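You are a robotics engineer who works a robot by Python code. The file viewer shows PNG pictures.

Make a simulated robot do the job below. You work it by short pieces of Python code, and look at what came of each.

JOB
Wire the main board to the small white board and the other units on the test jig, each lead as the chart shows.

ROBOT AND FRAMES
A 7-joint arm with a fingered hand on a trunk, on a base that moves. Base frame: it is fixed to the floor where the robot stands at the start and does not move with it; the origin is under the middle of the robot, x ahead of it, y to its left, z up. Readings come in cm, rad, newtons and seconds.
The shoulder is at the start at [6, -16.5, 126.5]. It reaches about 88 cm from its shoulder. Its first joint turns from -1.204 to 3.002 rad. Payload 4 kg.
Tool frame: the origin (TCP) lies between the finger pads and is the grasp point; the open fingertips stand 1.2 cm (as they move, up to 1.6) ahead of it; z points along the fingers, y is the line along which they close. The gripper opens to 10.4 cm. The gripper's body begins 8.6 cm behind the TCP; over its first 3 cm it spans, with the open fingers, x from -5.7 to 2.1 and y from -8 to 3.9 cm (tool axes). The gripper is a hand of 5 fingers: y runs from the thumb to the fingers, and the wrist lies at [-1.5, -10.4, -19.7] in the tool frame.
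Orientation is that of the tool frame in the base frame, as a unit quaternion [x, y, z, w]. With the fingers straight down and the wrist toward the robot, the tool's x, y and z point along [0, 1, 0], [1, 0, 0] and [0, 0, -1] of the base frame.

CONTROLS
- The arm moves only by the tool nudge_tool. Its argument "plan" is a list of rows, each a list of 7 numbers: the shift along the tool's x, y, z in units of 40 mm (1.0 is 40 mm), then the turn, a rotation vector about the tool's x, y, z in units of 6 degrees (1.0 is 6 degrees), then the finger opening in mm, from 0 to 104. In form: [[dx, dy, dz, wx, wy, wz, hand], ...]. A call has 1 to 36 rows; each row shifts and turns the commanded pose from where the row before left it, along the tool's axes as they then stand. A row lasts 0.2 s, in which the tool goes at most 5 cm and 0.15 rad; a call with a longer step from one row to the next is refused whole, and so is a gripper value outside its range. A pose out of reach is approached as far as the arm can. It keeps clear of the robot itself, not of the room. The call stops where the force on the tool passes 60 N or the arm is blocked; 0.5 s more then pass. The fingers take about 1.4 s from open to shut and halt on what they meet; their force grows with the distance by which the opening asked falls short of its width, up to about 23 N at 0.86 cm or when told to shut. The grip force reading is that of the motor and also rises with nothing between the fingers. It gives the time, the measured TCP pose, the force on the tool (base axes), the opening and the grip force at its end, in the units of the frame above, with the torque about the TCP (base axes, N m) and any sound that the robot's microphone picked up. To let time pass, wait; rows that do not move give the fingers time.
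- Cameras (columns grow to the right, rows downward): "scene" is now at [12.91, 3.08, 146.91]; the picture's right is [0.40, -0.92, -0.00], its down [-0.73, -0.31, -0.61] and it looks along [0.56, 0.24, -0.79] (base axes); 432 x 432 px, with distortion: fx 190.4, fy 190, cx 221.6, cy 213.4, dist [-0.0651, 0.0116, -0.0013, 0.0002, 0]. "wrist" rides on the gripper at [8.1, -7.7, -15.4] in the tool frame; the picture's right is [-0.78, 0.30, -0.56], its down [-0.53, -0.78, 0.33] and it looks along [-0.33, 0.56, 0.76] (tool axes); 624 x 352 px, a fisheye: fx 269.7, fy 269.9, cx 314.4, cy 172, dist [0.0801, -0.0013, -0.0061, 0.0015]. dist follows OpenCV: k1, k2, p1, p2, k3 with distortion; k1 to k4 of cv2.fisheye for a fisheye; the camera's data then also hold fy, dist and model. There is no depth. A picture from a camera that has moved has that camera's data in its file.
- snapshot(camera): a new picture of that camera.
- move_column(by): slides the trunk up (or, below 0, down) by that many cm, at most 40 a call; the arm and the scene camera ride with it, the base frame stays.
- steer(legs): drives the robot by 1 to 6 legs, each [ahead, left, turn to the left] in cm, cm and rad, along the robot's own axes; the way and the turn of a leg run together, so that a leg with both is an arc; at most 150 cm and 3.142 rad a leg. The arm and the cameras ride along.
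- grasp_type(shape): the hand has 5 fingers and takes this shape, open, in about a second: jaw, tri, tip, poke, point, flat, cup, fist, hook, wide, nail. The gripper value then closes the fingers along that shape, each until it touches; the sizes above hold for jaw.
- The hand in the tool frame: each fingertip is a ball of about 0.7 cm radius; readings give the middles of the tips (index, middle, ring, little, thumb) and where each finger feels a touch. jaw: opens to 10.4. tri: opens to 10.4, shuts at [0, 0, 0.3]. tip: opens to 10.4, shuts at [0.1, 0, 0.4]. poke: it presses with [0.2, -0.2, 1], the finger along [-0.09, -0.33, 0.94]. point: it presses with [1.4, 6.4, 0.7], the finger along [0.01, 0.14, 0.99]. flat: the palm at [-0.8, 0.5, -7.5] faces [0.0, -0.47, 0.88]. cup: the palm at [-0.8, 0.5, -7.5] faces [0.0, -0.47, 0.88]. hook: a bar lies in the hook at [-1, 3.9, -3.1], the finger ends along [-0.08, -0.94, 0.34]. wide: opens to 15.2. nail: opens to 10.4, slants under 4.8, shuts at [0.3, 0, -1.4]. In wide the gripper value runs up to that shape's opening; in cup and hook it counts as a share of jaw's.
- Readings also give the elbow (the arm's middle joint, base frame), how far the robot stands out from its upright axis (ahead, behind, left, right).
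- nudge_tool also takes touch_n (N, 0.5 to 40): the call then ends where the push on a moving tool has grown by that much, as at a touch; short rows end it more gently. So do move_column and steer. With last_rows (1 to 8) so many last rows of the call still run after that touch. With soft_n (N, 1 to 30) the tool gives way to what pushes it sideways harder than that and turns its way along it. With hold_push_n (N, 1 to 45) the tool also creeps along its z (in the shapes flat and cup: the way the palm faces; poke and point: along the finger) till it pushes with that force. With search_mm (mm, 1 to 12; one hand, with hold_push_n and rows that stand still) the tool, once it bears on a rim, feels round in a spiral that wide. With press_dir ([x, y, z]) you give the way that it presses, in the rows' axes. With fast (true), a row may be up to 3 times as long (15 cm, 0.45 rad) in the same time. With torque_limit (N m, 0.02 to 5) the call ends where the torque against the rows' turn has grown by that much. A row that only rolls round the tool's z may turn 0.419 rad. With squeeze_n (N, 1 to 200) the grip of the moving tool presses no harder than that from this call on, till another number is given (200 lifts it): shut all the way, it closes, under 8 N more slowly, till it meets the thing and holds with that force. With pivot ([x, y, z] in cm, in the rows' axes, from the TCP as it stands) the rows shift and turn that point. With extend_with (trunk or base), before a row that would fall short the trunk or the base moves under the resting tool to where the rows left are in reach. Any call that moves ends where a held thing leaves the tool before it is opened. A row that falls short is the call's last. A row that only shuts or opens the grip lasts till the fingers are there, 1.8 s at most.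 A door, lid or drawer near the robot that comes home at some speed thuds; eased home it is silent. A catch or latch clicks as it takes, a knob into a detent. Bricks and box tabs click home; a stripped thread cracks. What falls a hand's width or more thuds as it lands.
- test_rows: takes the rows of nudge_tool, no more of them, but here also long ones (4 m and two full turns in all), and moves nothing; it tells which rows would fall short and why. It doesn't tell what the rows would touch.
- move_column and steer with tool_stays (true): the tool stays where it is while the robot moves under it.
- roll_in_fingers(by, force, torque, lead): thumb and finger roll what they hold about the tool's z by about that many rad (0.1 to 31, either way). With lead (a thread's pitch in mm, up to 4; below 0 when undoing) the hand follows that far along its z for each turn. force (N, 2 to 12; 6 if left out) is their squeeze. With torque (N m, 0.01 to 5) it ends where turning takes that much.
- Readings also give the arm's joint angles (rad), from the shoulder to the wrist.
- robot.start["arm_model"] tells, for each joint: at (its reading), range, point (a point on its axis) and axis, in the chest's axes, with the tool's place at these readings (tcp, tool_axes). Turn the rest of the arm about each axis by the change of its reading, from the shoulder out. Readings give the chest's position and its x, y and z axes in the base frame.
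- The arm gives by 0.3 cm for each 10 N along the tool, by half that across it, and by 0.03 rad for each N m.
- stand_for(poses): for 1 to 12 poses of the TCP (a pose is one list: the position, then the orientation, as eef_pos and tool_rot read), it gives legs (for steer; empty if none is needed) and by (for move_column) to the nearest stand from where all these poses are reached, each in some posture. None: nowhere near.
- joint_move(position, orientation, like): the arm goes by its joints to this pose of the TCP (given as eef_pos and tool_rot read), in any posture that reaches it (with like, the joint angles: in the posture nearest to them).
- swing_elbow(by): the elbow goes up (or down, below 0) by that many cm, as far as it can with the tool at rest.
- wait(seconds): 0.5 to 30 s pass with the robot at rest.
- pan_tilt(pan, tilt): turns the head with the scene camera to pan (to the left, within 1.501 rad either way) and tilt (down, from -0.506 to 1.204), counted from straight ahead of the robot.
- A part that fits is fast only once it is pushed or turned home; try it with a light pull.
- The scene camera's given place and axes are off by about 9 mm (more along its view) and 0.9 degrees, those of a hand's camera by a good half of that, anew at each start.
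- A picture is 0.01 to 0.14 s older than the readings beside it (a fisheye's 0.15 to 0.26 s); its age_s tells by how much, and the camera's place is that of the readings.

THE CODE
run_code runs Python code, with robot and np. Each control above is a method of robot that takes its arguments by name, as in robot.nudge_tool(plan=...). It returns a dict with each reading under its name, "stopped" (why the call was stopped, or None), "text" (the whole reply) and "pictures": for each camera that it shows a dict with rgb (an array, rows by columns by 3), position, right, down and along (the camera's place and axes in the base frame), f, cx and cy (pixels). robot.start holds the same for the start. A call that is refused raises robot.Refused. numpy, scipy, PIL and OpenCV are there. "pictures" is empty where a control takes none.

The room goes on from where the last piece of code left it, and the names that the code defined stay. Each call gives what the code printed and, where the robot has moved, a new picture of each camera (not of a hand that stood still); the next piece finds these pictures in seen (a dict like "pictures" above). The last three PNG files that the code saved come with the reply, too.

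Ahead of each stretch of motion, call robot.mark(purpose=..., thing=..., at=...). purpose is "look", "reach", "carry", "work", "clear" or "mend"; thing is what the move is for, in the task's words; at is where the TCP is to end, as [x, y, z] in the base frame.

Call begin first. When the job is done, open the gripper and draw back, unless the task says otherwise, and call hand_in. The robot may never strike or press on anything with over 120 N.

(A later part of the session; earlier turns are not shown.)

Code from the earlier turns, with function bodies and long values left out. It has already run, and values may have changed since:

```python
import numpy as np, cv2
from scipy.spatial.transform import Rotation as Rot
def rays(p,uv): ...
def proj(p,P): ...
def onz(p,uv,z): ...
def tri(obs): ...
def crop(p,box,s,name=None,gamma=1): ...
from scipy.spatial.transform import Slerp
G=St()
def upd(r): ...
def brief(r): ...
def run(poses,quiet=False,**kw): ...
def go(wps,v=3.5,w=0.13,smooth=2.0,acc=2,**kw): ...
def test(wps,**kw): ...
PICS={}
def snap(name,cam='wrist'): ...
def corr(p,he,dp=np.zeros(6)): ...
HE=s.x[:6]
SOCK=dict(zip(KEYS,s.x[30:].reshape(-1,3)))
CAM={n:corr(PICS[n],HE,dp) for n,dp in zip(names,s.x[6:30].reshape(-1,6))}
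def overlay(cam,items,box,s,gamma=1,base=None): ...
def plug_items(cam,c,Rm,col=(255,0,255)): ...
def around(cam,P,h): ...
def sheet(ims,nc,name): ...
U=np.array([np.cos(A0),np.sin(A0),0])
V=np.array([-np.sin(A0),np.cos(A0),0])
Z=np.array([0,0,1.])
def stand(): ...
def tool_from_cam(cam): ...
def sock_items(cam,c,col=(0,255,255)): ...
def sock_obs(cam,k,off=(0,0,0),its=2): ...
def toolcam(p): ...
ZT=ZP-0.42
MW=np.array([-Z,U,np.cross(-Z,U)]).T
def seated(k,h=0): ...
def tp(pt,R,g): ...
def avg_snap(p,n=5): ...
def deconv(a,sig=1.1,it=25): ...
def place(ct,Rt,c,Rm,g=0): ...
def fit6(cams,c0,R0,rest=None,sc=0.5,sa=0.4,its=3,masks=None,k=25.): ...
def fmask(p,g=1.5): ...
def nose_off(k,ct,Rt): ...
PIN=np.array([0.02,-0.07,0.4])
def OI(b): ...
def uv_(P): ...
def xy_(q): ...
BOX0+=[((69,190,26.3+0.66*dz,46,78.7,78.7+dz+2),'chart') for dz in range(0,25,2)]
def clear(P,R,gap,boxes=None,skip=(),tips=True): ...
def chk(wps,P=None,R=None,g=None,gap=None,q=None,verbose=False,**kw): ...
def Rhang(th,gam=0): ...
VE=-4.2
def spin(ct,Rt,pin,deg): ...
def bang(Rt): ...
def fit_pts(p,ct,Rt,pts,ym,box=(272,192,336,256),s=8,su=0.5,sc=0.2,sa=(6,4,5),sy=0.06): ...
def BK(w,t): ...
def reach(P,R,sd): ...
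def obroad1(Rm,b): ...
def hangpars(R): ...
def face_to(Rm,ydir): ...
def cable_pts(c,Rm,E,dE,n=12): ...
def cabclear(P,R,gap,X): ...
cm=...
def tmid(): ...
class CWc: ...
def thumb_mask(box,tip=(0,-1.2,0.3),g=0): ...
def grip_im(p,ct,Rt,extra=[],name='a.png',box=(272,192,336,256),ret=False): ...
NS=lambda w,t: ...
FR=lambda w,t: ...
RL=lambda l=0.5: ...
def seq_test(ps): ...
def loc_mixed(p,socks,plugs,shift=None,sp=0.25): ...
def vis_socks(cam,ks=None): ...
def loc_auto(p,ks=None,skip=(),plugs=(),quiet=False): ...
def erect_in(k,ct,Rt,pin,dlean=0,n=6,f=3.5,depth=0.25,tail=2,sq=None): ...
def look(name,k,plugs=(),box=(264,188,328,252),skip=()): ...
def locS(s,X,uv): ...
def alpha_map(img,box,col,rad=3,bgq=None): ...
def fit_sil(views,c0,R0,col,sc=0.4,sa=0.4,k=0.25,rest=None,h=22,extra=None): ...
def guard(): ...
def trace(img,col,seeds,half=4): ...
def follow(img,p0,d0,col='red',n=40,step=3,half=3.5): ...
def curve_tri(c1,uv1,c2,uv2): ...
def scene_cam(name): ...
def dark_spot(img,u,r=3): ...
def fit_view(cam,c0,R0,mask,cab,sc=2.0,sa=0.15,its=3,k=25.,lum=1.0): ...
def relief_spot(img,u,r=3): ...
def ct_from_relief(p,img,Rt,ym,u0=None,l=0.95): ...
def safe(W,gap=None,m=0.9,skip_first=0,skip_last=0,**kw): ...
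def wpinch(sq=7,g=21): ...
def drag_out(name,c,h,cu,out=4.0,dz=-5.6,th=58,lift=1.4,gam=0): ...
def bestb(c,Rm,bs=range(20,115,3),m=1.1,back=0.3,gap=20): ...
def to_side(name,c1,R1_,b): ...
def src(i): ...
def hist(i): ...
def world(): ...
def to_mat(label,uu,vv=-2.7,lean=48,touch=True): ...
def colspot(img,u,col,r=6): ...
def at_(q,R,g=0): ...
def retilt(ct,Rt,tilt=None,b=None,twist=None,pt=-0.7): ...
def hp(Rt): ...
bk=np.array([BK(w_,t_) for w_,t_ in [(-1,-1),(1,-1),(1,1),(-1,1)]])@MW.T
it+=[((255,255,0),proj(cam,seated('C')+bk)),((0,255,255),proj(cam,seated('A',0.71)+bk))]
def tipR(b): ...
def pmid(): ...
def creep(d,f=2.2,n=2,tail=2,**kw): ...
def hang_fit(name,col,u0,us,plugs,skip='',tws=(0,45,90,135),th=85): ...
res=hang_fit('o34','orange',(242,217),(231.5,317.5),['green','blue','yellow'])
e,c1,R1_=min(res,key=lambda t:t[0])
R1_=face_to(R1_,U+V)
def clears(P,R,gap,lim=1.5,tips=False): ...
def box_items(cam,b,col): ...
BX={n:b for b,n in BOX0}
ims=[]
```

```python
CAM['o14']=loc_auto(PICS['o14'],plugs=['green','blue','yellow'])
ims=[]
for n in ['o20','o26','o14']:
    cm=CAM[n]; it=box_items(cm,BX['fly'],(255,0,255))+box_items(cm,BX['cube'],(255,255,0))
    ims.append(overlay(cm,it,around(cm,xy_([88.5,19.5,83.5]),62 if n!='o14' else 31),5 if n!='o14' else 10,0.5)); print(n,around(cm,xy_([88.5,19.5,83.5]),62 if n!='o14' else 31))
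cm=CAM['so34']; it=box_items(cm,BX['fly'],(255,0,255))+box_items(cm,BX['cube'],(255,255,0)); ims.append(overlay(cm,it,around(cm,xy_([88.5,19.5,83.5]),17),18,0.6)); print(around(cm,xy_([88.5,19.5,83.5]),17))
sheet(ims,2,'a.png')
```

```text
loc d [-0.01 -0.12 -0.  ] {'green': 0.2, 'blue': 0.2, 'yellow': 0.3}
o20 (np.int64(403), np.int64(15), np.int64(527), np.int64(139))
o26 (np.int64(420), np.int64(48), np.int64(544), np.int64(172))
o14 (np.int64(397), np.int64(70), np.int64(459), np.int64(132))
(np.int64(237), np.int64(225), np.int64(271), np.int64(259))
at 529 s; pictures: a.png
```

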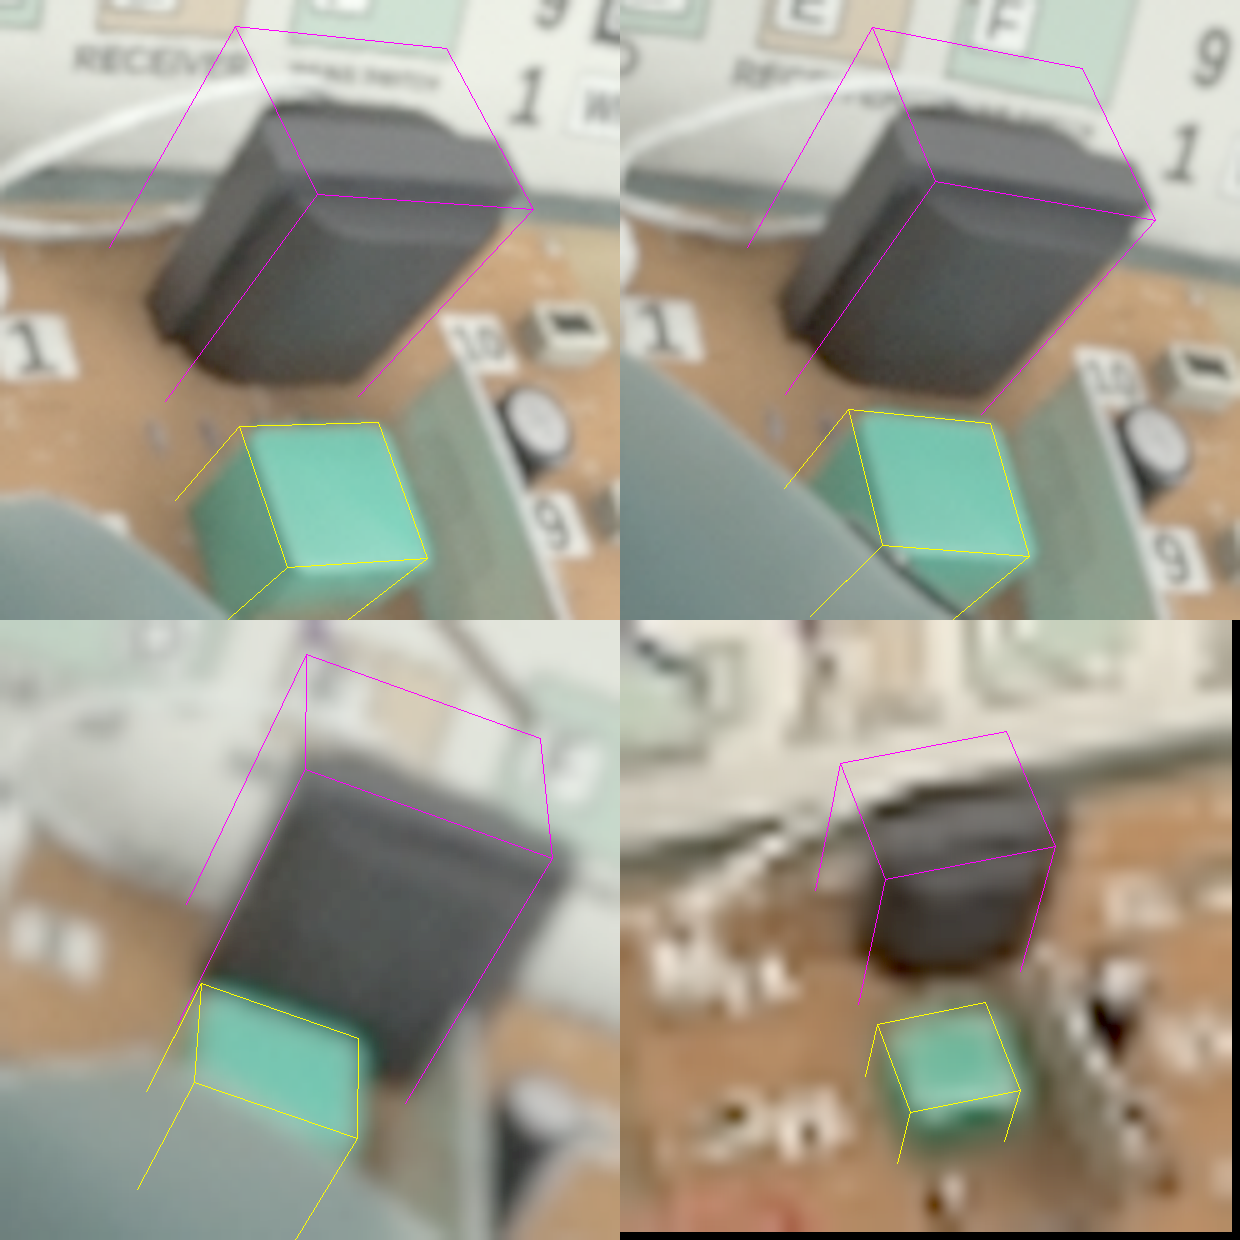

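```python
obs=[(CAM['o20'],(403+305/5-.5,15+172/5-.5)),(CAM['o26'],(420+303/5-.5,48+163/5-.5)),(CAM['o14'],(397+30.0,70+16.5)),(CAM['so34'],(237+14.0,225+13.3))]
X,e=tri(obs); print(uv_(X),e)
print(uv_(onz(CAM['o20'],[(403+160/5,15+322/5),(403+230/5,15+378/5),(403+300/5,15+386/5),(403+355/5,15+382/5)],80.3)))
BOX0[:]=[b for b in BOX0 if b[1]!='fly']+[((86.8,91.8,20.7,22.6,79,86.0),'fly'),((87.4,91.2,20.2,23,79,85.4),'fly'),((88.1,90.5,19.6,23.6,79,85.4),'fly')]
for b in (5,12,18,24,30):
    w=tp(SOCK['2']+0.8*Z,OI(b),7); print(b,clears(*w),clear(*w,tips=False))
```

```text
[87.32 20.53 85.88] [array([-1.4,  1.8]), array([-0.4,  2. ]), array([ 0.4, -1.4]), array([ 0.2, -0.2])]
[[87.56 21.52 80.3 ]
 [88.72 20.14 80.3 ]
 [90.35 19.92 80.3 ]
 [91.79 20.   80.3 ]]
5 {'fly': (1.23, [-4.4, 1.6, -4.7]), 'S1': (1.03, [0.2, 2.0, -1.2]), 'S3': (0.79, [0.0, -2.3, -1.6])} (0.79, 'S3', [0.0, -2.3, -1.6])
12 {'fly': (0.69, [-4.4, 1.6, -4.7]), 'S1': (1.03, [0.2, 2.0, -1.2]), 'S3': (0.77, [0.0, -2.3, -1.6])} (0.69, 'fly', [-4.4, 1.6, -4.7])
18 {'cube': (1.29, [-2.6, 1.2, -3.6]), 'fly': (0.38, [-4.4, 1.8, -5.2]), 'S1': (1.02, [0.2, 2.0, -1.2]), 'S3': (0.75, [0.0, -2.3, -1.6])} (0.38, 'fly', [-4.4, 1.8, -5.2])
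24 {'cube': (0.84, [-2.6, 1.2, -3.6]), 'fly': (0.13, [-4.5, 2.2, -6.0]), 'S1': (1.01, [0.2, 2.0, -1.2]), 'S3': (0.71, [0.0, -2.3, -1.6])} (0.13, 'fly', [-4.5, 2.2, -6.0])
30 {'cube': (0.39, [-2.6, 0.7, -3.7]), 'sink': (1.2, [-4.5, 2.0, -5.6]), 'fly': (-0.21, [-4.5, 2.3, -6.5]), 'S1': (0.99, [0.3, 2.2, -1.6]), 'S3': (0.67, [0.0, -2.3, -1.6])} (-0.21, 'fly', [-4.5, 2.3, -6.5])
at 529 s; pictures: none, as the robot has not moved
```

```python
def pre_direct(c1,R1_,b,lat=2.0,up=0.4,g=26):
    Rg=obroad1(R1_,b); wv=R1_[:,1]*np.sign(R1_[:,1]@-Rg.apply([1.,0,0])); return tp(c1+lat*wv-up*R1_[:,0],Rg,g),Rg,wv
G.P,G.R=tool_from_cam(CAM['o34'])
pre,Rg,wv=pre_direct(c1,R1_,15,lat=2.3); sl=Slerp([0,1],Rot.concatenate([G.R,Rg]))
W=[(pre[0]+2.0*wv+2.5*Z,sl(0.75),26),pre]; ps=safe(W,m=1.5,v=2.4); chk(W,v=2.4)
X=cable_pts(c1,R1_,xy_([72.3,VE-0.2,78.4]),(0.5*V+0.8*Z)); print([cabclear(p_,r_,g_,X)[0] for p_,r_,g_ in ps])
if ps:
    r=run(ps,touch_n=4); p=snap('tmp'); p=snap('o35')
    crop(p,(230,150,390,290),6,'a.png',gamma=0.8)
```

```text
rows 8 clear [3.24, 3.14, 3.19, 3.5, 3.66, 3.54, 3.5, 3.43] every row is in reach OK
rows 8 clear [3.24, 3.14, 3.19, 3.5, 3.66, 3.54, 3.5, 3.43] min (3.14, 'slab', [0.6, 3.5, -3.4]) arm (11.7, 'slab') ik 0.0 margin 0.05 q [-0.27 -0.35  0.39  1.08 -1.46 -0.16  1.94]
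[6.38, 5.78, 5.01, 4.28, 3.58, 2.9, 2.33, 2.11]
t 535.7 | eef_pos [72.8, -4.45, 64.71] | tool_rot [0.451, 0.874, 0.045, -0.178] | wrist_force [-0.7, -0.6, 0.4] | wrist_torque [0.0, 0.01, -0.01] | finger_gap 2.88 | grip_force 0.0 | joint angles [-0.195, 0.204, -0.649, 1.075, 2.234, 0.719, -0.698] | elbow [83.41, -33.75, 107.58]
   >> None ["joints allow a turn about the tool's z of: [4.538, -6.109]"]
   err [-0.13  0.44 -0.12] [-0.41  0.12 -0.03]
at 536 s; pictures: scene, wrist, a.png
```

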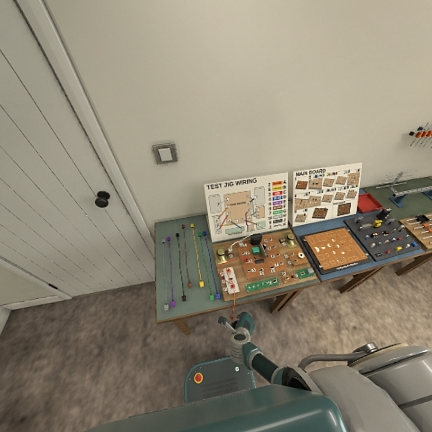

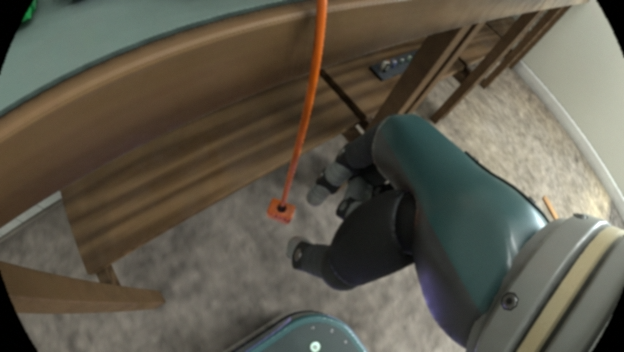

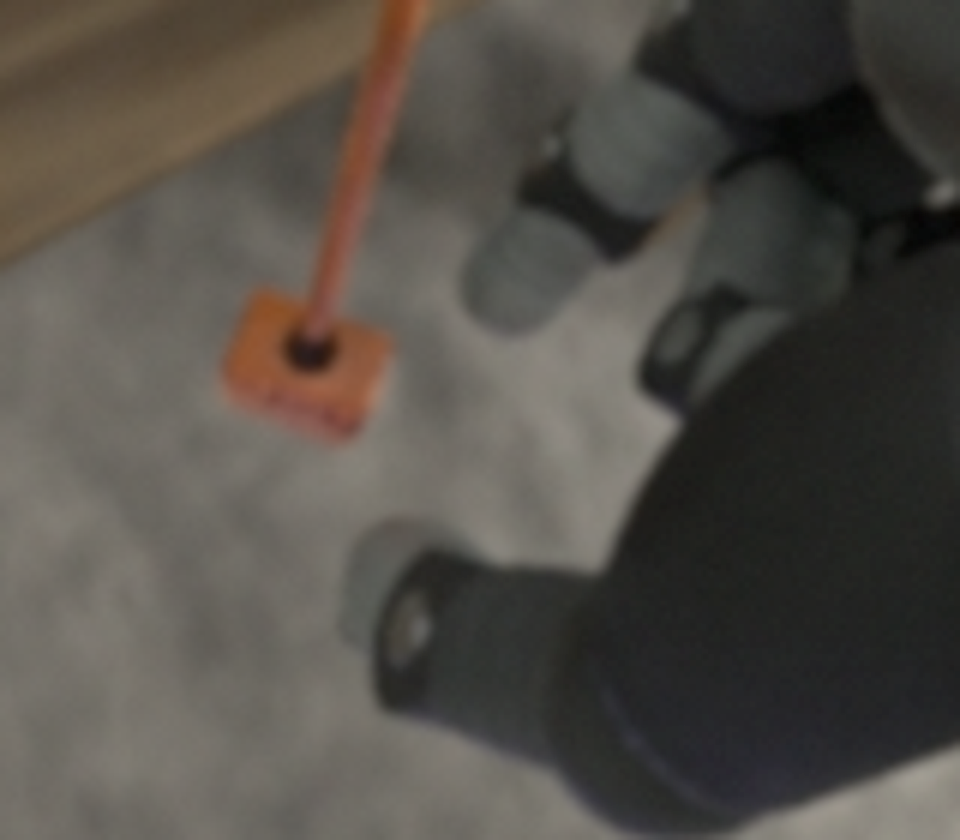

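```python
p=PICS['o35']; cam=corr(p,HE); cam['rgb']=avg_snap(p,3).astype(np.uint8); CAM['o35']=cam
u1=relief_spot(CAM['o34']['rgb'],proj(CAM['o34'],c1-0.95*R1_[:,0])[0],2); u2=relief_spot(cam['rgb'],(281.5,208.5),2); s=CAM['so34']; u3=relief_spot(s['rgb'],proj(s,c1-0.95*R1_[:,0])[0],1); print(u1,u2,u3)
for obs in ([(CAM['o34'],u1),(cam,u2)],[(CAM['o34'],u1),(s,u3)],[(CAM['o34'],u1),(cam,u2),(s,u3)]):
    X1,e=tri(obs); print(uv_(X1+0.9*R1_[:,0]),e)
c2,R2_,e=fit6([CAM['o34'],cam],c1,R1_,sc=0.6,sa=0.2); print(uv_(c2),hangpars(R2_),e)
c3,R3,e=fit6([cam],c2,R2_,sc=2,sa=0.05); print('single',uv_(c3),hangpars(R3),e)
E=np.array([xy_([u_,VE,z_]) for u_ in np.arange(62,92,1.5) for z_ in (ZT,74.9)])
overlay(cam,[((0,255,255),[q]) for q in proj(cam,E) if 0<q[0]<624 and 0<q[1]<352]+plug_items(cam,c2,R2_),(0,0,624,260),3,0.7).save('a.png')
```

```text
[237.88 210.82] [281.24 208.62] [230.6  316.82]
[71.02 -6.4  64.61] [array([-0.1,  0.2]), array([-0. , -0.4])]
[71.03 -6.37 64.61] [array([ 0., -0.]), array([-0.,  0.])]
[71.03 -6.38 64.6 ] [array([-0. ,  0.1]), array([-0.1, -0.6]), array([-0. ,  0.1])]
[71.16 -6.3  64.5 ] droop 85 gam 153 t-yaw -57 t_z -0.01 3.93760538623023
single [71.07 -6.37 64.99] droop 84 gam -179 t-yaw -55 t_z -0.06 3.990677078726404
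at 536 s; pictures: a.png
```

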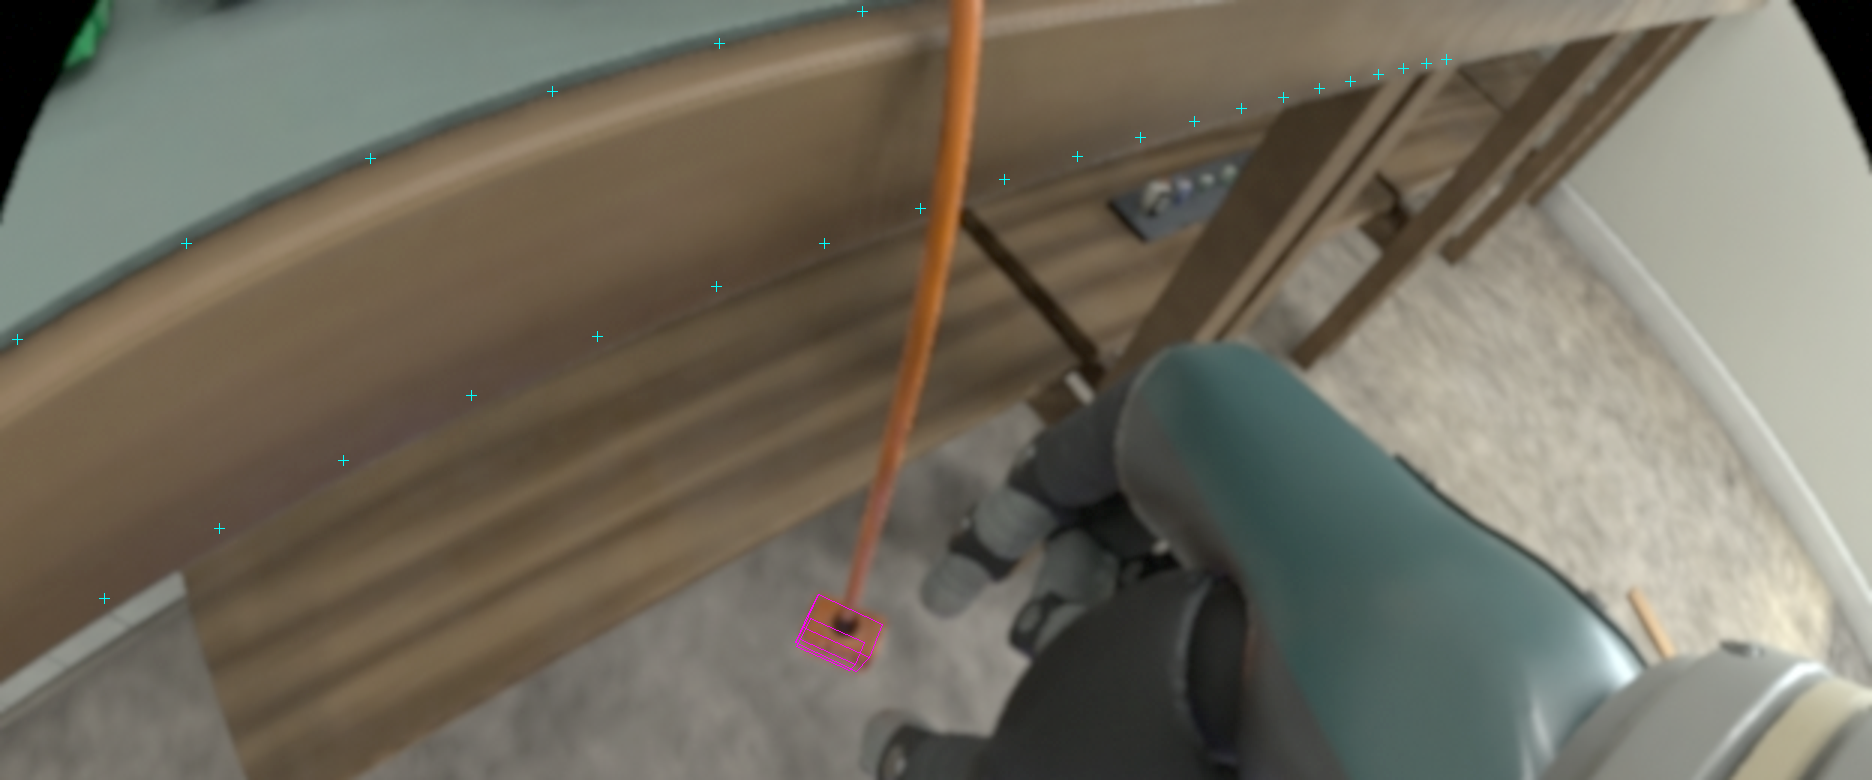

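```python
R2_=face_to(R2_,U+V); c2=c2+0.05*Z
def slide_in(name,c2,R2_,b,l=0.0,g=20):
    Rg=obroad1(R2_,b); wv=R2_[:,1]*np.sign(R2_[:,1]@-Rg.apply([1.,0,0])); tgt=c2+l*R2_[:,0]
    W=[tp(tgt+1.3*wv,Rg,22),tp(tgt,Rg,g)]; ps=safe(W,m=1.0,v=1.0,smooth=1)
    if not ps: return
    r=run(ps,touch_n=4); p=snap('tmp'); p=snap(name); tc=toolcam(p); img=avg_snap(p,3)
    ct=Rg.inv().apply(c2-W[-1][0]); Rt=Rg.inv().as_matrix()@R2_; rel=ct-0.9*Rt[:,0]
    u=relief_spot(img,proj(tc,rel)[0],3); d=rays(tc,u)[0]; X=tc['position']+d*((rel-tc['position'])@Rt[:,0])/(d@Rt[:,0]); ct=X+0.9*Rt[:,0]
    print('ct',ct,'pin in plug',Rt.T@(PIN-ct)); grip_im(p,ct,Rt,extra=[((0,255,0),proj(tc,[PIN]))]); return ct,Rt
ct,Rt=slide_in('o36',c2,R2_,15)
```

```text
rows 5 clear [3.02, 2.81, 2.39, 2.02, 1.9] every row is in reach OK
t 537.1 | eef_pos [71.67, -3.08, 64.89] | tool_rot [0.445, 0.878, 0.085, -0.153] | wrist_force [-0.3, 0.7, 0.0] | wrist_torque [0.04, -0.05, 0.0] | finger_gap 2.14 | grip_force 0.2 | joint angles [-0.155, 0.138, -0.665, 0.995, 2.098, 0.799, -0.628] | elbow [81.17, -32.65, 107.06]
   >> None ["joints allow a turn about the tool's z of: [1.92, -6.109]"]
   err [ 0.15 -0.05 -0.03] [ 0.25 -0.08  0.38]
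ct [ 0.16 -0.13  0.44] pin in plug [-0.    0.14 -0.06]
at 537 s; pictures: scene, wrist, a.png
```

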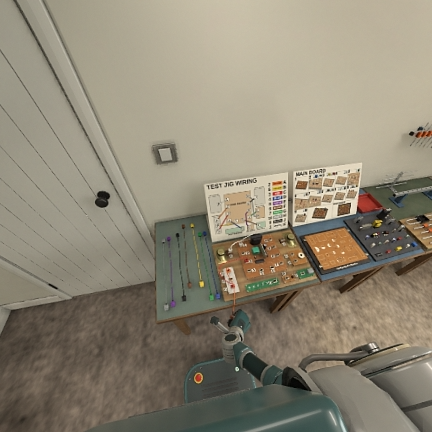

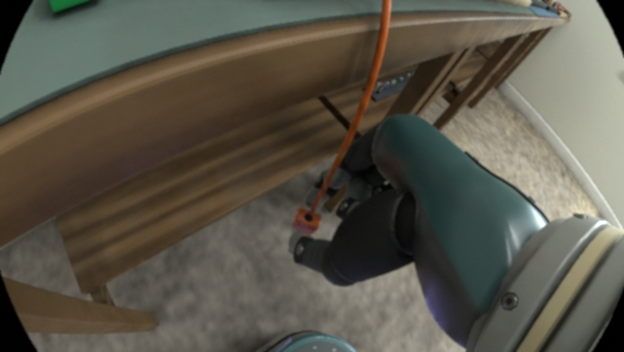

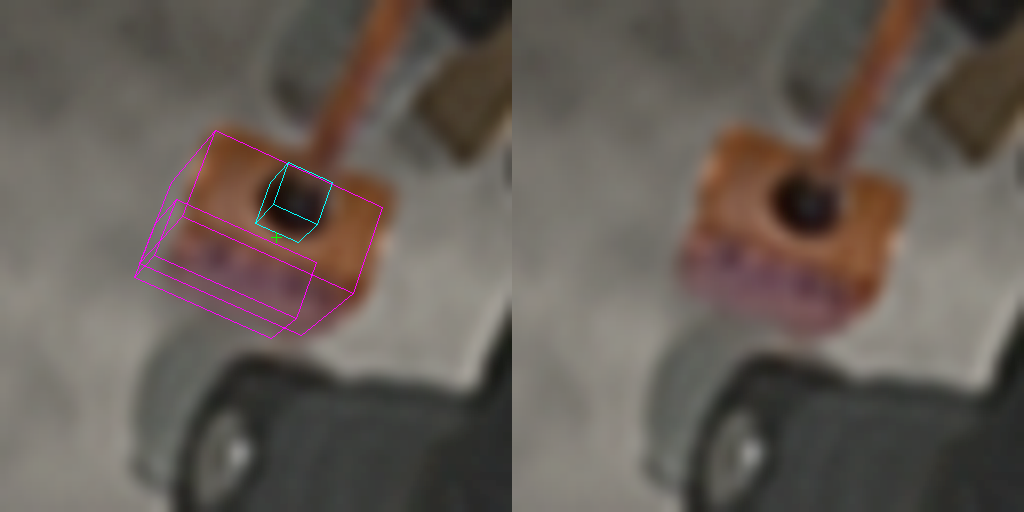

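```python
p=PICS['o36']; tc=toolcam(p)
pts=[(BK(-1,-1),(218,128)),(BK(1,-1),(392,188)),(BK(-1,1),(186,215)),(FR(-1,1),(168,275)),(FR(1,1),(312,335)),(BK(1,1),(366,290)),(RL(0.3),(295,203))]
c9,R9=fit_pts(p,ct,Rt,pts,ct[1],sa=(8,8,12),sy=0.15,sc=0.15); print(hangpars(G.R.as_matrix()@R9),'pin in plug',R9.T@(PIN-c9))
c8,R8,e=fit6([tc],c9,R9,sc=0.15,sa=0.15,masks=[fmask(p,0)]); print(c8,hp(R8),e)
grip_im(p,c9,R9)
for db in (0,4,8):
    R_=G.R*Rot.from_rotvec([0,np.radians(-db),0]); P_=G.P+G.R.apply(PIN)-R_.apply(PIN); print(db,bang(R_.inv().as_matrix()@G.R.as_matrix()@R9),clear(P_,R_,7),seq_test([(P_,R_,20)]))
```

```text
held c [ 0.06 -0.08  0.41] b 20.2 tilt -0.3 twist 1.4 nose [-0.42 -0.08  1.71] [-0.1  0.5 -0.2  1.3  0.1  0.4 -1.4 -0.5  1.4 -0.1 -0.3 -0.6  0.4 -0.9]
droop 90 gam -119 t-yaw -55 t_z -0.01 pin in plug [ 0.01  0.04 -0.01]
[ 0.13 -0.23  0.37] b 18.5 tilt -9.3 twist 8.7 5.590634303402895
0 20.186716538278223 (1.97, 'slab', [0.8, 2.0, -8.0]) every row is in reach
4 16.18671653827823 (1.51, 'slab', [0.8, 2.0, -8.0]) every row is in reach
8 12.18671653827823 (1.1, 'slab', [0.8, 2.0, -8.0]) every row is in reach
at 537 s; pictures: scene, wrist, a.png
```

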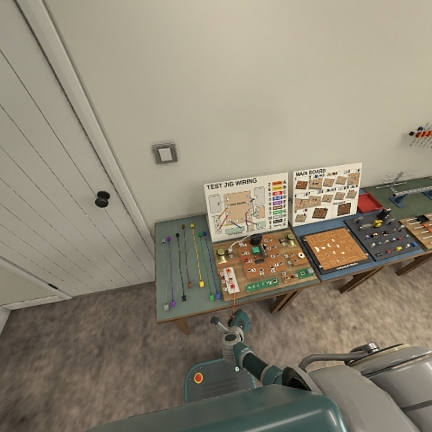

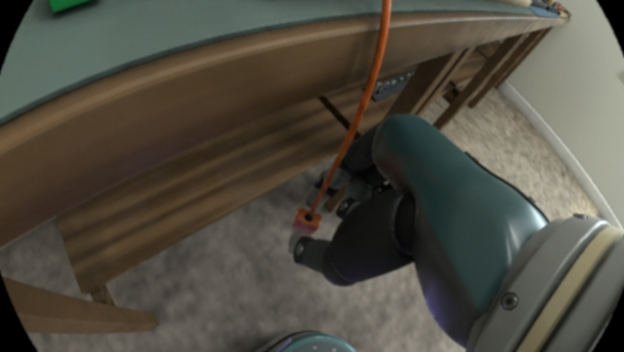

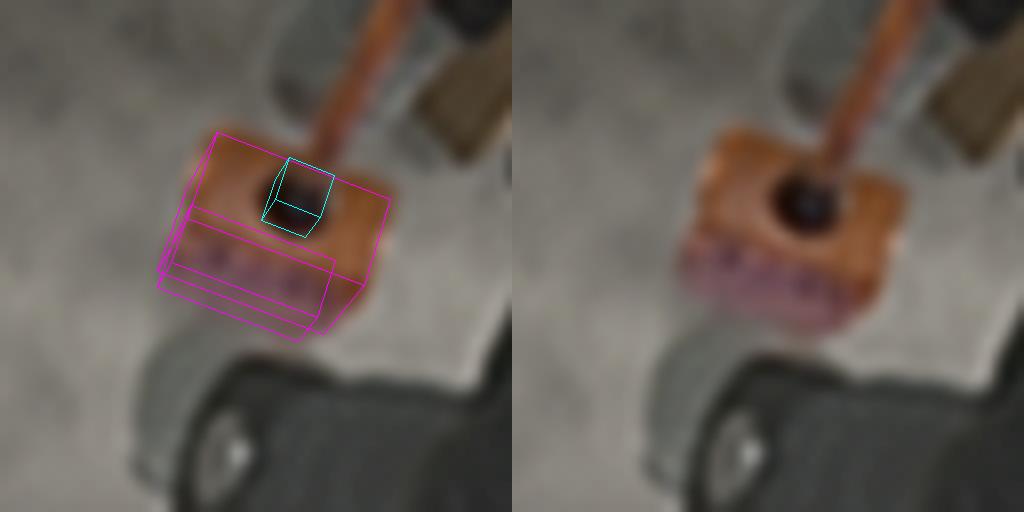

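```python
R_=G.R*Rot.from_rotvec([0,np.radians(-6),0]); P_=G.P+G.R.apply(PIN)-R_.apply(PIN)
ct,Rt=spin(c9,R9,PIN,6); print(hp(Rt))
r=go([(P_,R_,20)],w=0.06,acc=1,touch_n=4)
p=snap('tmp'); p=snap('o37'); grip_im(p,ct,Rt,extra=[((0,255,0),proj(tc,[PIN]))])
```

```text
b 14.2 tilt -0.3 twist 1.4
t 538.1 | eef_pos [71.7, -3.07, 64.87] | tool_rot [0.452, 0.883, 0.061, -0.108] | wrist_force [-0.4, -1.4, -0.7] | wrist_torque [0.0, 0.01, 0.04] | finger_gap 2.09 | grip_force 0.1 | joint angles [-0.141, 0.108, -0.637, 1.007, 2.199, 0.864, -0.805] | elbow [80.03, -32.19, 106.23]
   >> None ["joints allow a turn about the tool's z of: [2.618, -6.283]"]
   err [ 0.05 -0.02 -0.03] [-0.03  0.19 -0.4 ]
at 538 s; pictures: scene, wrist, a.png
```

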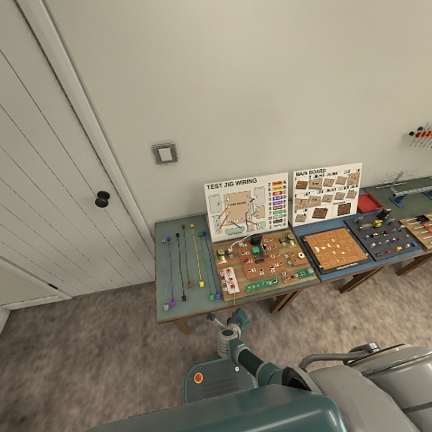

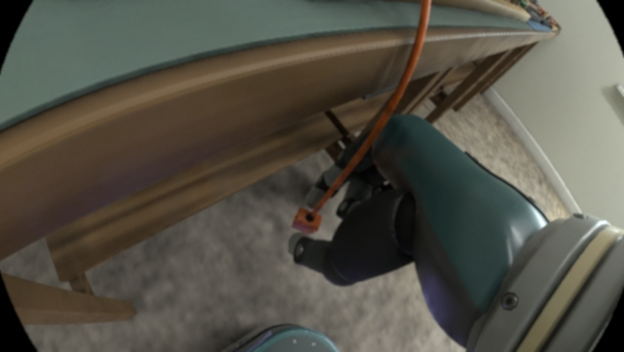

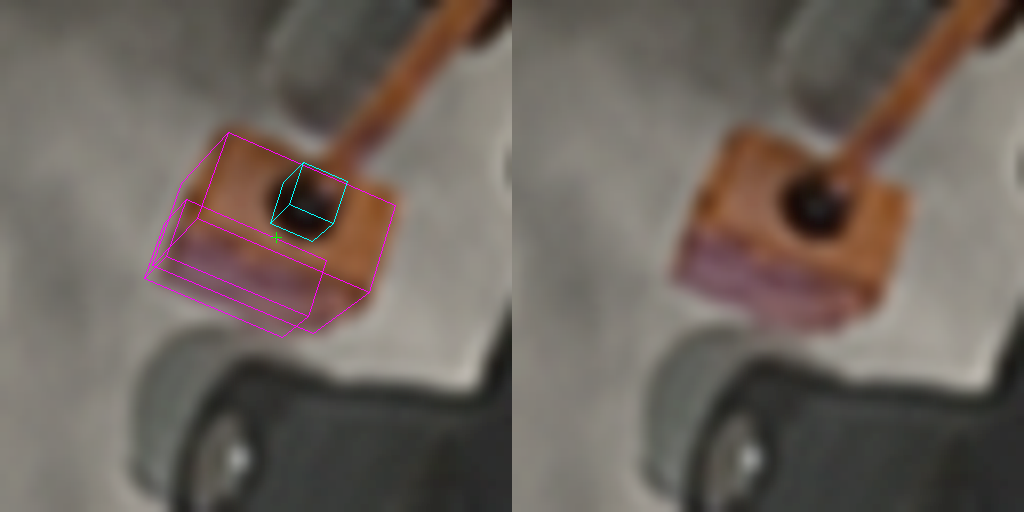

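```python
r=upd(robot.nudge_tool(plan=[[-0.03/4,0,0,0,0,0,0]],squeeze_n=7)); G.g=0; brief(r); print(r['fingertips'])
p=snap('tmp'); p=snap('o38'); pin=tmid(); ct,Rt=spin(ct,Rt,PIN,-2)
c_,u=ct_from_relief(p,avg_snap(p,3),Rt,pin[1],proj(tc,ct-0.9*Rt[:,0])[0],l=0.9); print(ct,c_,u,'pin in plug',Rt.T@(pin-c_),hp(tipR(16)))
grip_im(p,ct,Rt)
k='2'; hv=place(ct,Rt,seated(k,0.71+0.8),MW); sl=Slerp([0,1],Rot.concatenate([G.R,hv[1]]))
W=[(G.P-2.5*V+5*Z+1.0*U,sl(0.05),0),(xy_([76,-9,81.]),sl(0.4),0),(xy_([79,0,88.5]),sl(0.8),0),(xy_([81,11,90.]),sl(1),0),(hv[0]+4*Z+0.3*V,hv[1],0),hv]
chk(W,gap=7,v=3); ps=safe(W,gap=7,v=3,m=0.7)
```

```text
t 539.6 | eef_pos [71.71, -3.12, 64.95] | tool_rot [0.452, 0.883, 0.061, -0.108] | wrist_force [0.9, -0.1, 0.6] | wrist_torque [0.01, 0.0, -0.03] | finger_gap 0.69 | grip_force 6.8 | joint angles [-0.14, 0.11, -0.637, 1.005, 2.199, 0.862, -0.805] | elbow [80.17, -32.19, 106.59]
   >> None ['touch: [[0.15, 0.46, 0.33], -, -, -, [0.02, -0.37, 0.29]]', "joints allow a turn about the tool's z of: [2.618, -6.283]"]
[[0.16, 0.94, 0.4], [-0.81, -0.34, -5.18], [-2.49, -0.74, -5.96], [-3.62, -0.61, -6.54], [-0.03, -1.03, 0.37]]
[ 0.06 -0.08  0.4 ] [0.2  0.05 0.15] [310.47 213.43] pin in plug [0.19 0.07 0.  ] b 16.0 tilt 0.4 twist 6.6
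rows 20 clear [1.23, 1.35, 1.89, 1.99, 1.91, 2.64, 3.06, 3.74, 3.64, 4.03, 5.38, 6.21, 6.98, 6.11, 5.56, 4.97, 4.09, 2.79, 1.3, 1.08] min (1.08, 'fly', [-2.7, 2.4, -3.6]) arm (9.7, 'slab') ik 0.37 margin 0.05 q [ 1.18  0.71 -2.27  1.25  2.65  0.22 -0.43]
rows 20 clear [1.23, 1.35, 1.89, 1.99, 1.91, 2.64, 3.06, 3.74, 3.64, 4.03, 5.38, 6.21, 6.98, 6.11, 5.56, 4.97, 4.09, 2.79, 1.3, 1.08] every row is in reach OK
at 540 s; pictures: scene, wrist, a.png
```

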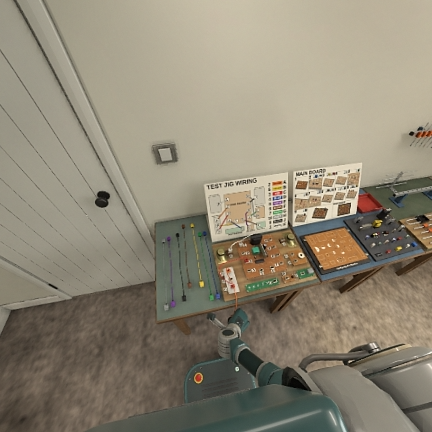

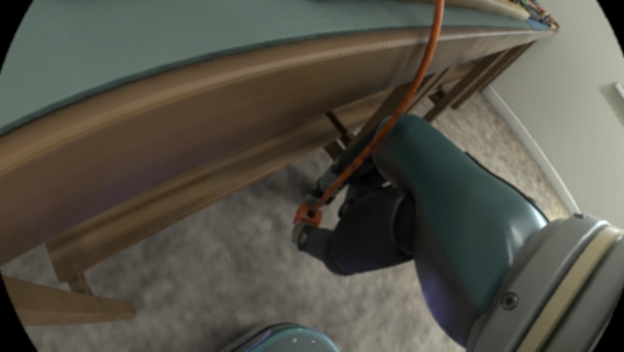

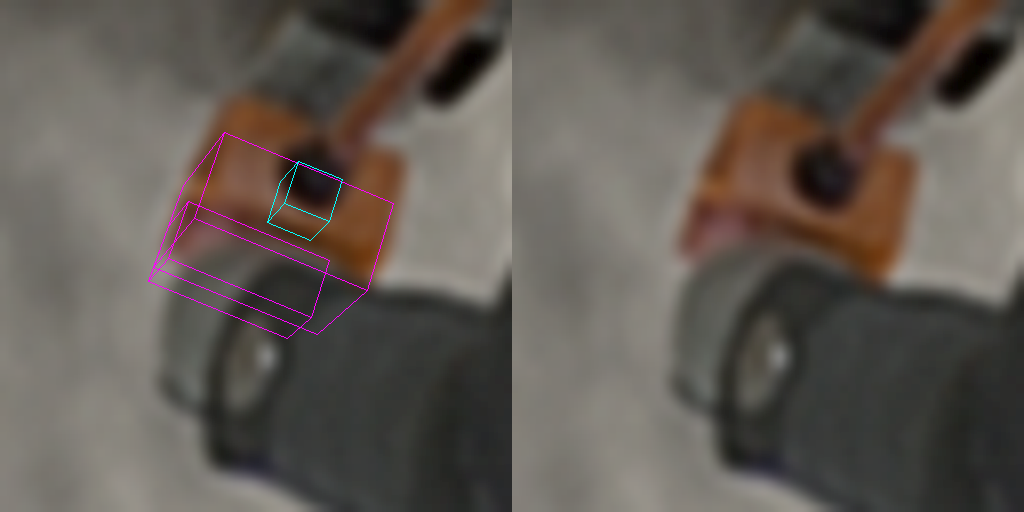

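```python
ct=np.array([0.13,0.07,0.27]); hv=place(ct,Rt,seated(k,0.71+0.9),MW)
W=[(G.P-2.5*V+5*Z+1.0*U,sl(0.05),0),(xy_([76,-9,81.]),sl(0.4),0),(xy_([79,0,88.5]),sl(0.8),0),(hv[0]+7*Z,hv[1],0)]
ps=safe(W,gap=7,v=3,m=0.7,smooth=3)
if ps:
    robot.mark(purpose="carry",thing="orange lead, plug to socket 2",at=place(ct,Rt,seated(k),MW)[0].tolist())
    r=run(ps); p=snap('tmp'); p=snap('o39'); grip_im(p,ct,Rt)
```

```text
rows 18 clear [1.23, 1.36, 1.7, 1.89, 1.95, 2.5, 2.77, 3.77, 3.71, 4.15, 5.3, 6.18, 7.03, 5.86, 5.82, 6.04, 6.57, 6.2] every row is in reach OK
t 545.4 | eef_pos [81.21, 20.35, 90.85] | tool_rot [-0.015, 0.99, 0.0, -0.142] | wrist_force [-0.1, 0.3, -0.1] | wrist_torque [0.03, -0.02, -0.02] | finger_gap 0.78 | grip_force 7.0 | joint angles [1.47, 0.749, -2.503, 1.51, 2.827, 0.298, -0.487] | elbow [99.54, -3.42, 136.32]
   >> None ['touch: [[0.11, 0.46, 0.37], -, -, -, [0.13, -0.34, 0.37]]', "joints allow a turn about the tool's z of: [0.0, -0.349]"]
   err [-0.34  0.01  0.18] [-0.07  0.13  0.4 ]
at 545 s; pictures: scene, wrist, a.png
```

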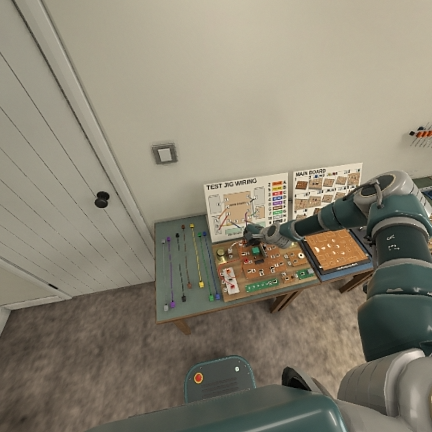

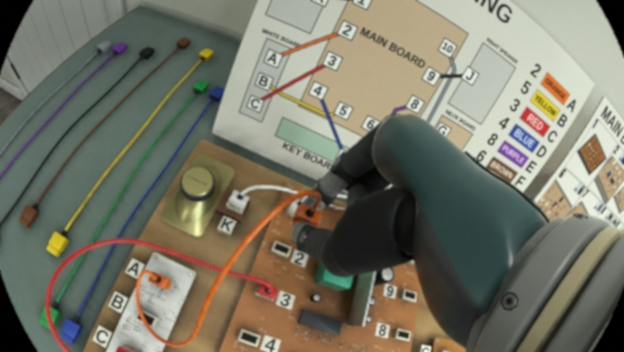

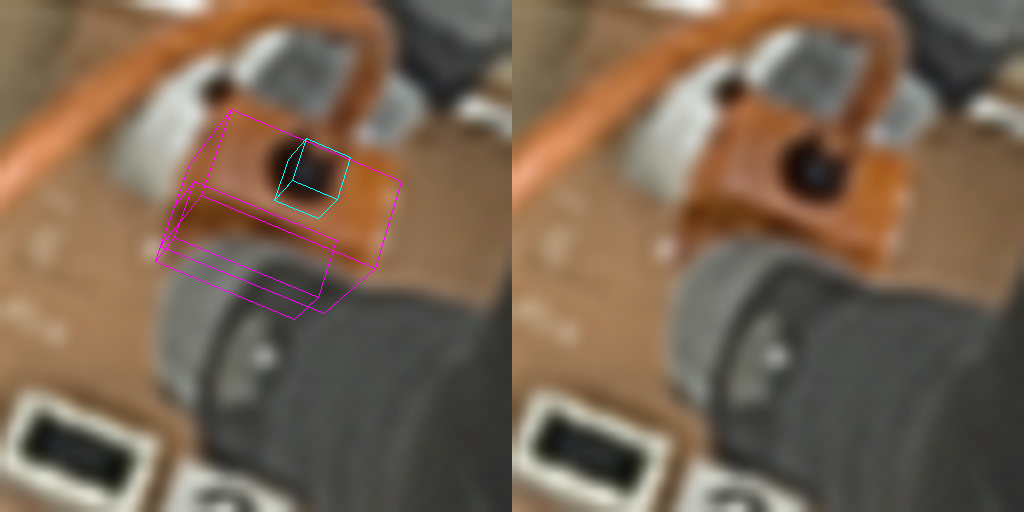

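```python
cam=loc_auto(p,skip='B',plugs=['yellow']); CAM['o39']=cam; G.P,G.R=tool_from_cam(cam); print(nose_off(k,ct,Rt))
print([clear(G.P-z_*Z,G.R,7) for z_ in (3,5,6,7)])
r=upd(robot.move_column(by=-6.5)); brief(r)
p=snap('tmp'); p=look('o40',k,plugs=['yellow'],box=(272,192,336,256),skip='B')
print(test([place(ct,Rt,seated(k,0.71+0.2),MW),place(ct,Rt,seated(k,-0.2),MW)]))
```

```text
loc d [ 0.05  0.06 -0.12] {'2': 0.0, 'yellow': 0.0}
[-0.22 -0.06  7.84]
[(3.94, 'fly', [-2.7, 2.4, -3.6]), (2.28, 'fly', [-2.7, 2.4, -3.6]), (1.65, 'fly', [-2.7, 2.4, -3.6]), (1.3, 'fly', [-2.7, 2.4, -3.6])]
t 546.8 | eef_pos [81.31, 20.2, 84.19] | tool_rot [-0.015, 0.99, 0.001, -0.142] | wrist_force [0.1, -0.6, -0.8] | wrist_torque [-0.02, 0.0, 0.02] | finger_gap 0.78 | grip_force 7.0 | joint angles [1.473, 0.744, -2.513, 1.508, 2.812, 0.3, -0.464] | elbow [99.66, -3.33, 130.18]
   >> None ['touch: [[0.1, 0.57, 0.38], -, -, -, [0.13, -0.4, 0.32]]']
loc d [ 0.06  0.14 -0.07] {'yellow': 0.0}
nose [-0.21 -0.02  1.43] pinch over socket [-0.21  0.    2.74]
every row is in reach
fingertips at the last pose, as now bent (base frame): [[81.2, 21.3, 81.5], [83.8, 20.1, 87.3], [85.7, 19.9, 87.5], [87.0, 19.8, 87.7], [81.3, 19.3, 81.7]]
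at 547 s; pictures: scene, wrist, a.png
```

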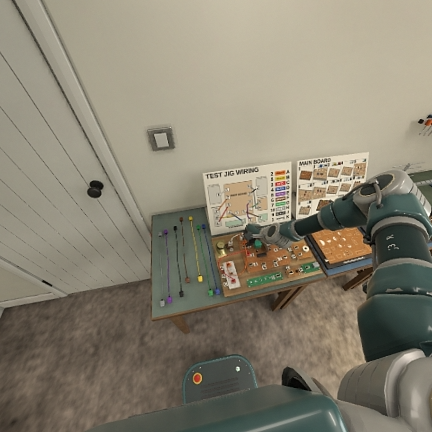

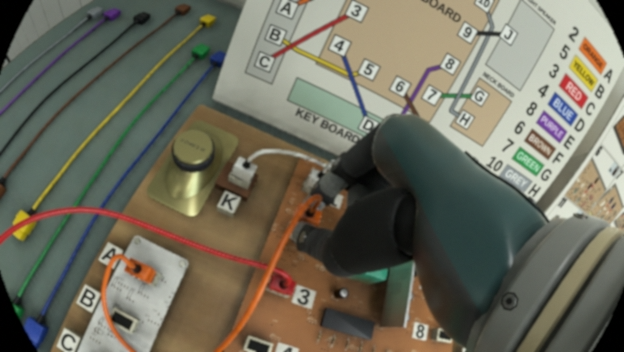

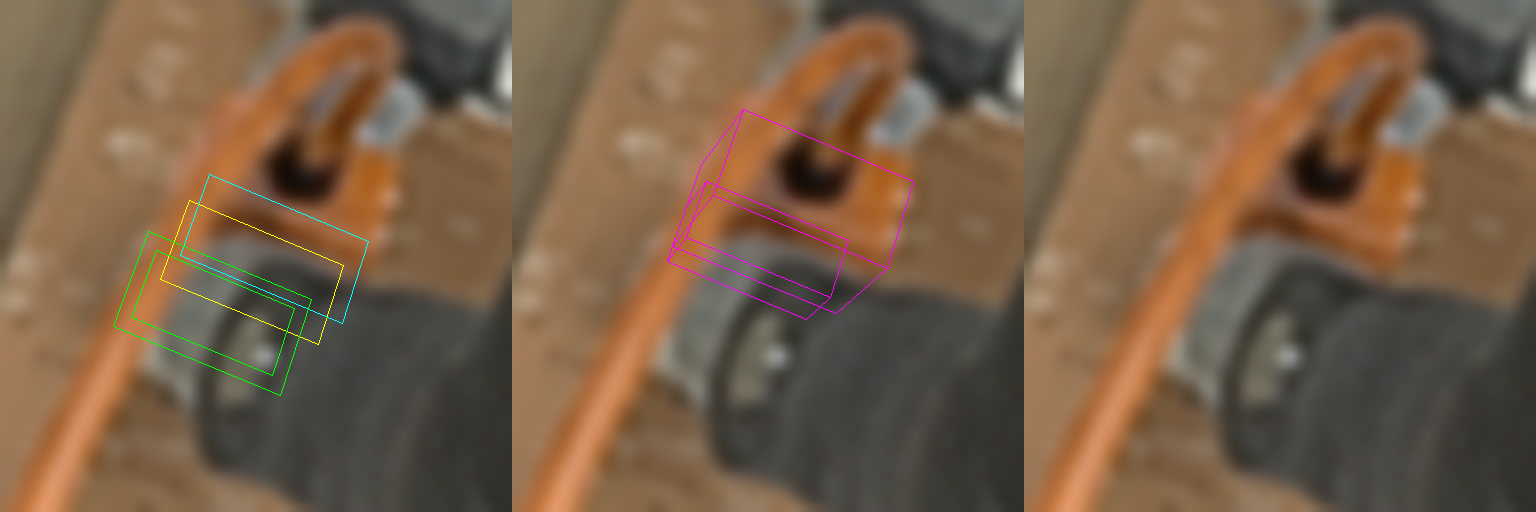

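```python
p=PICS['o40']; cam=CAM['o40']; cam['rgb']=avg_snap(p,3).astype(np.uint8)
ob={k_:sock_obs(cam,k_,its=2) for k_ in 'B'}; print(ob,proj(cam,SOCK['B']))
it=sum([sock_items(cam,SOCK[k_],(0,255,0)) for k_ in ['B','4','8','A','3','K']],[])+[((255,255,0),proj(cam,seated(k_)+bk)) for k_ in 'A3K']
ims=[overlay(cam,it,around(cam,SOCK[k_]+0.4*Z,22),8,0.7) for k_ in ['B','4','8','A','3','K']]
sheet(ims,3,'a.png')
```

```text
{'B': (array([120.99, 320.1 ]), np.float64(9.191445642245316))} [[121.18 319.98]]
at 547 s; pictures: a.png
```

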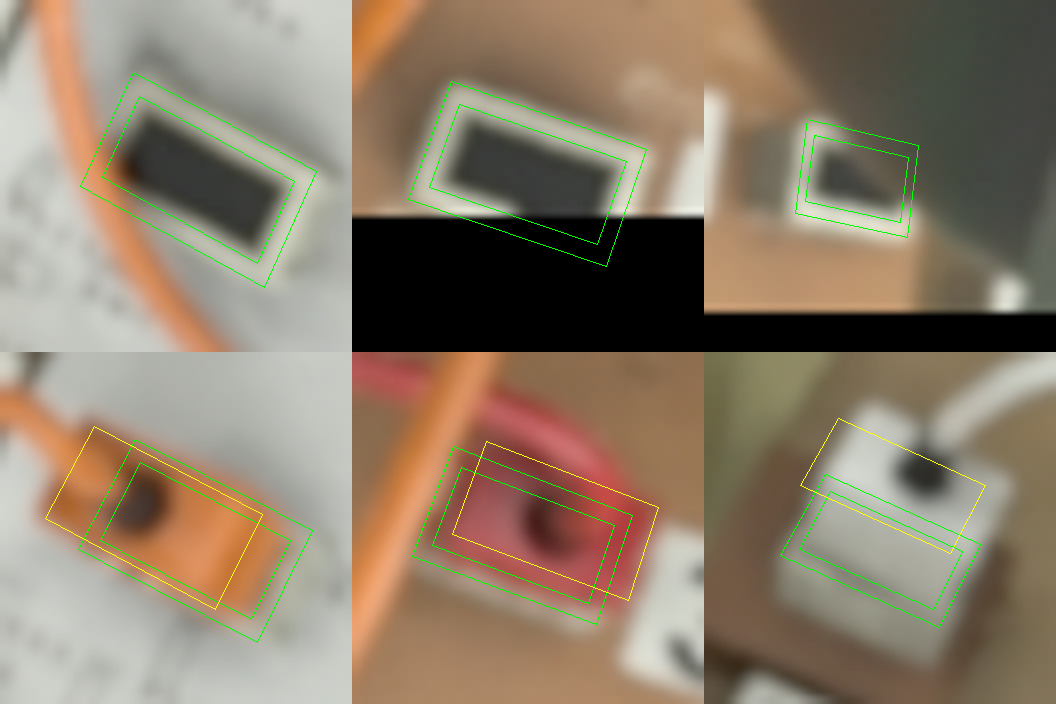

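```python
ims=[]; obs={'K':[],'1':[]}
for n in ['o15','o20','o21','o26','o28','o32','o39','o40']:
    cm=CAM[n]; u=dark_spot(PICS[n]['rgb'],proj(cm,seated('K')+0.9*Z+0.15*U)[0],4); obs['K'].append((cm,u))
    if n in('o20','o21','o26'): obs['1'].append((cm,dark_spot(PICS[n]['rgb'],proj(cm,seated('1')+0.9*Z)[0],3)))
    it=sock_items(cm,SOCK['K'],(0,255,0))+[((255,255,0),proj(cm,seated('K')+bk)),((255,0,0),[u])]
    ims.append(overlay(cm,it,around(cm,SOCK['K']+0.4*Z,22),8,1.0,base=deconv(PICS[n]['rgb'].astype(float),it=5)))
X,e=tri(obs['K']); print(uv_(X-SOCK['K']),e,uv_(SOCK['K']),uv_(SOCK['1']))
print([uv_(onz(cm,[u],SOCK['1'][2]+1.6)[0]-SOCK['1']) for cm,u in obs['1']])
sheet(ims,4,'a.png')
```

```text
[0.24 0.05 1.85] [array([ 0.6, -0. ]), array([0.2, 0.2]), array([ 0.4, -0.2]), array([-0.5,  0.5]), array([ 0.3, -0.1]), array([-0.4,  0.5]), array([-0.1, -0.3]), array([-0.3, -0.8])] [76.2  19.07 81.15] [82.22 21.07 81.16]
[array([0.05, 0.19, 1.6 ]), array([0.02, 0.19, 1.6 ]), array([0.11, 0.27, 1.6 ])]
at 547 s; pictures: a.png
```

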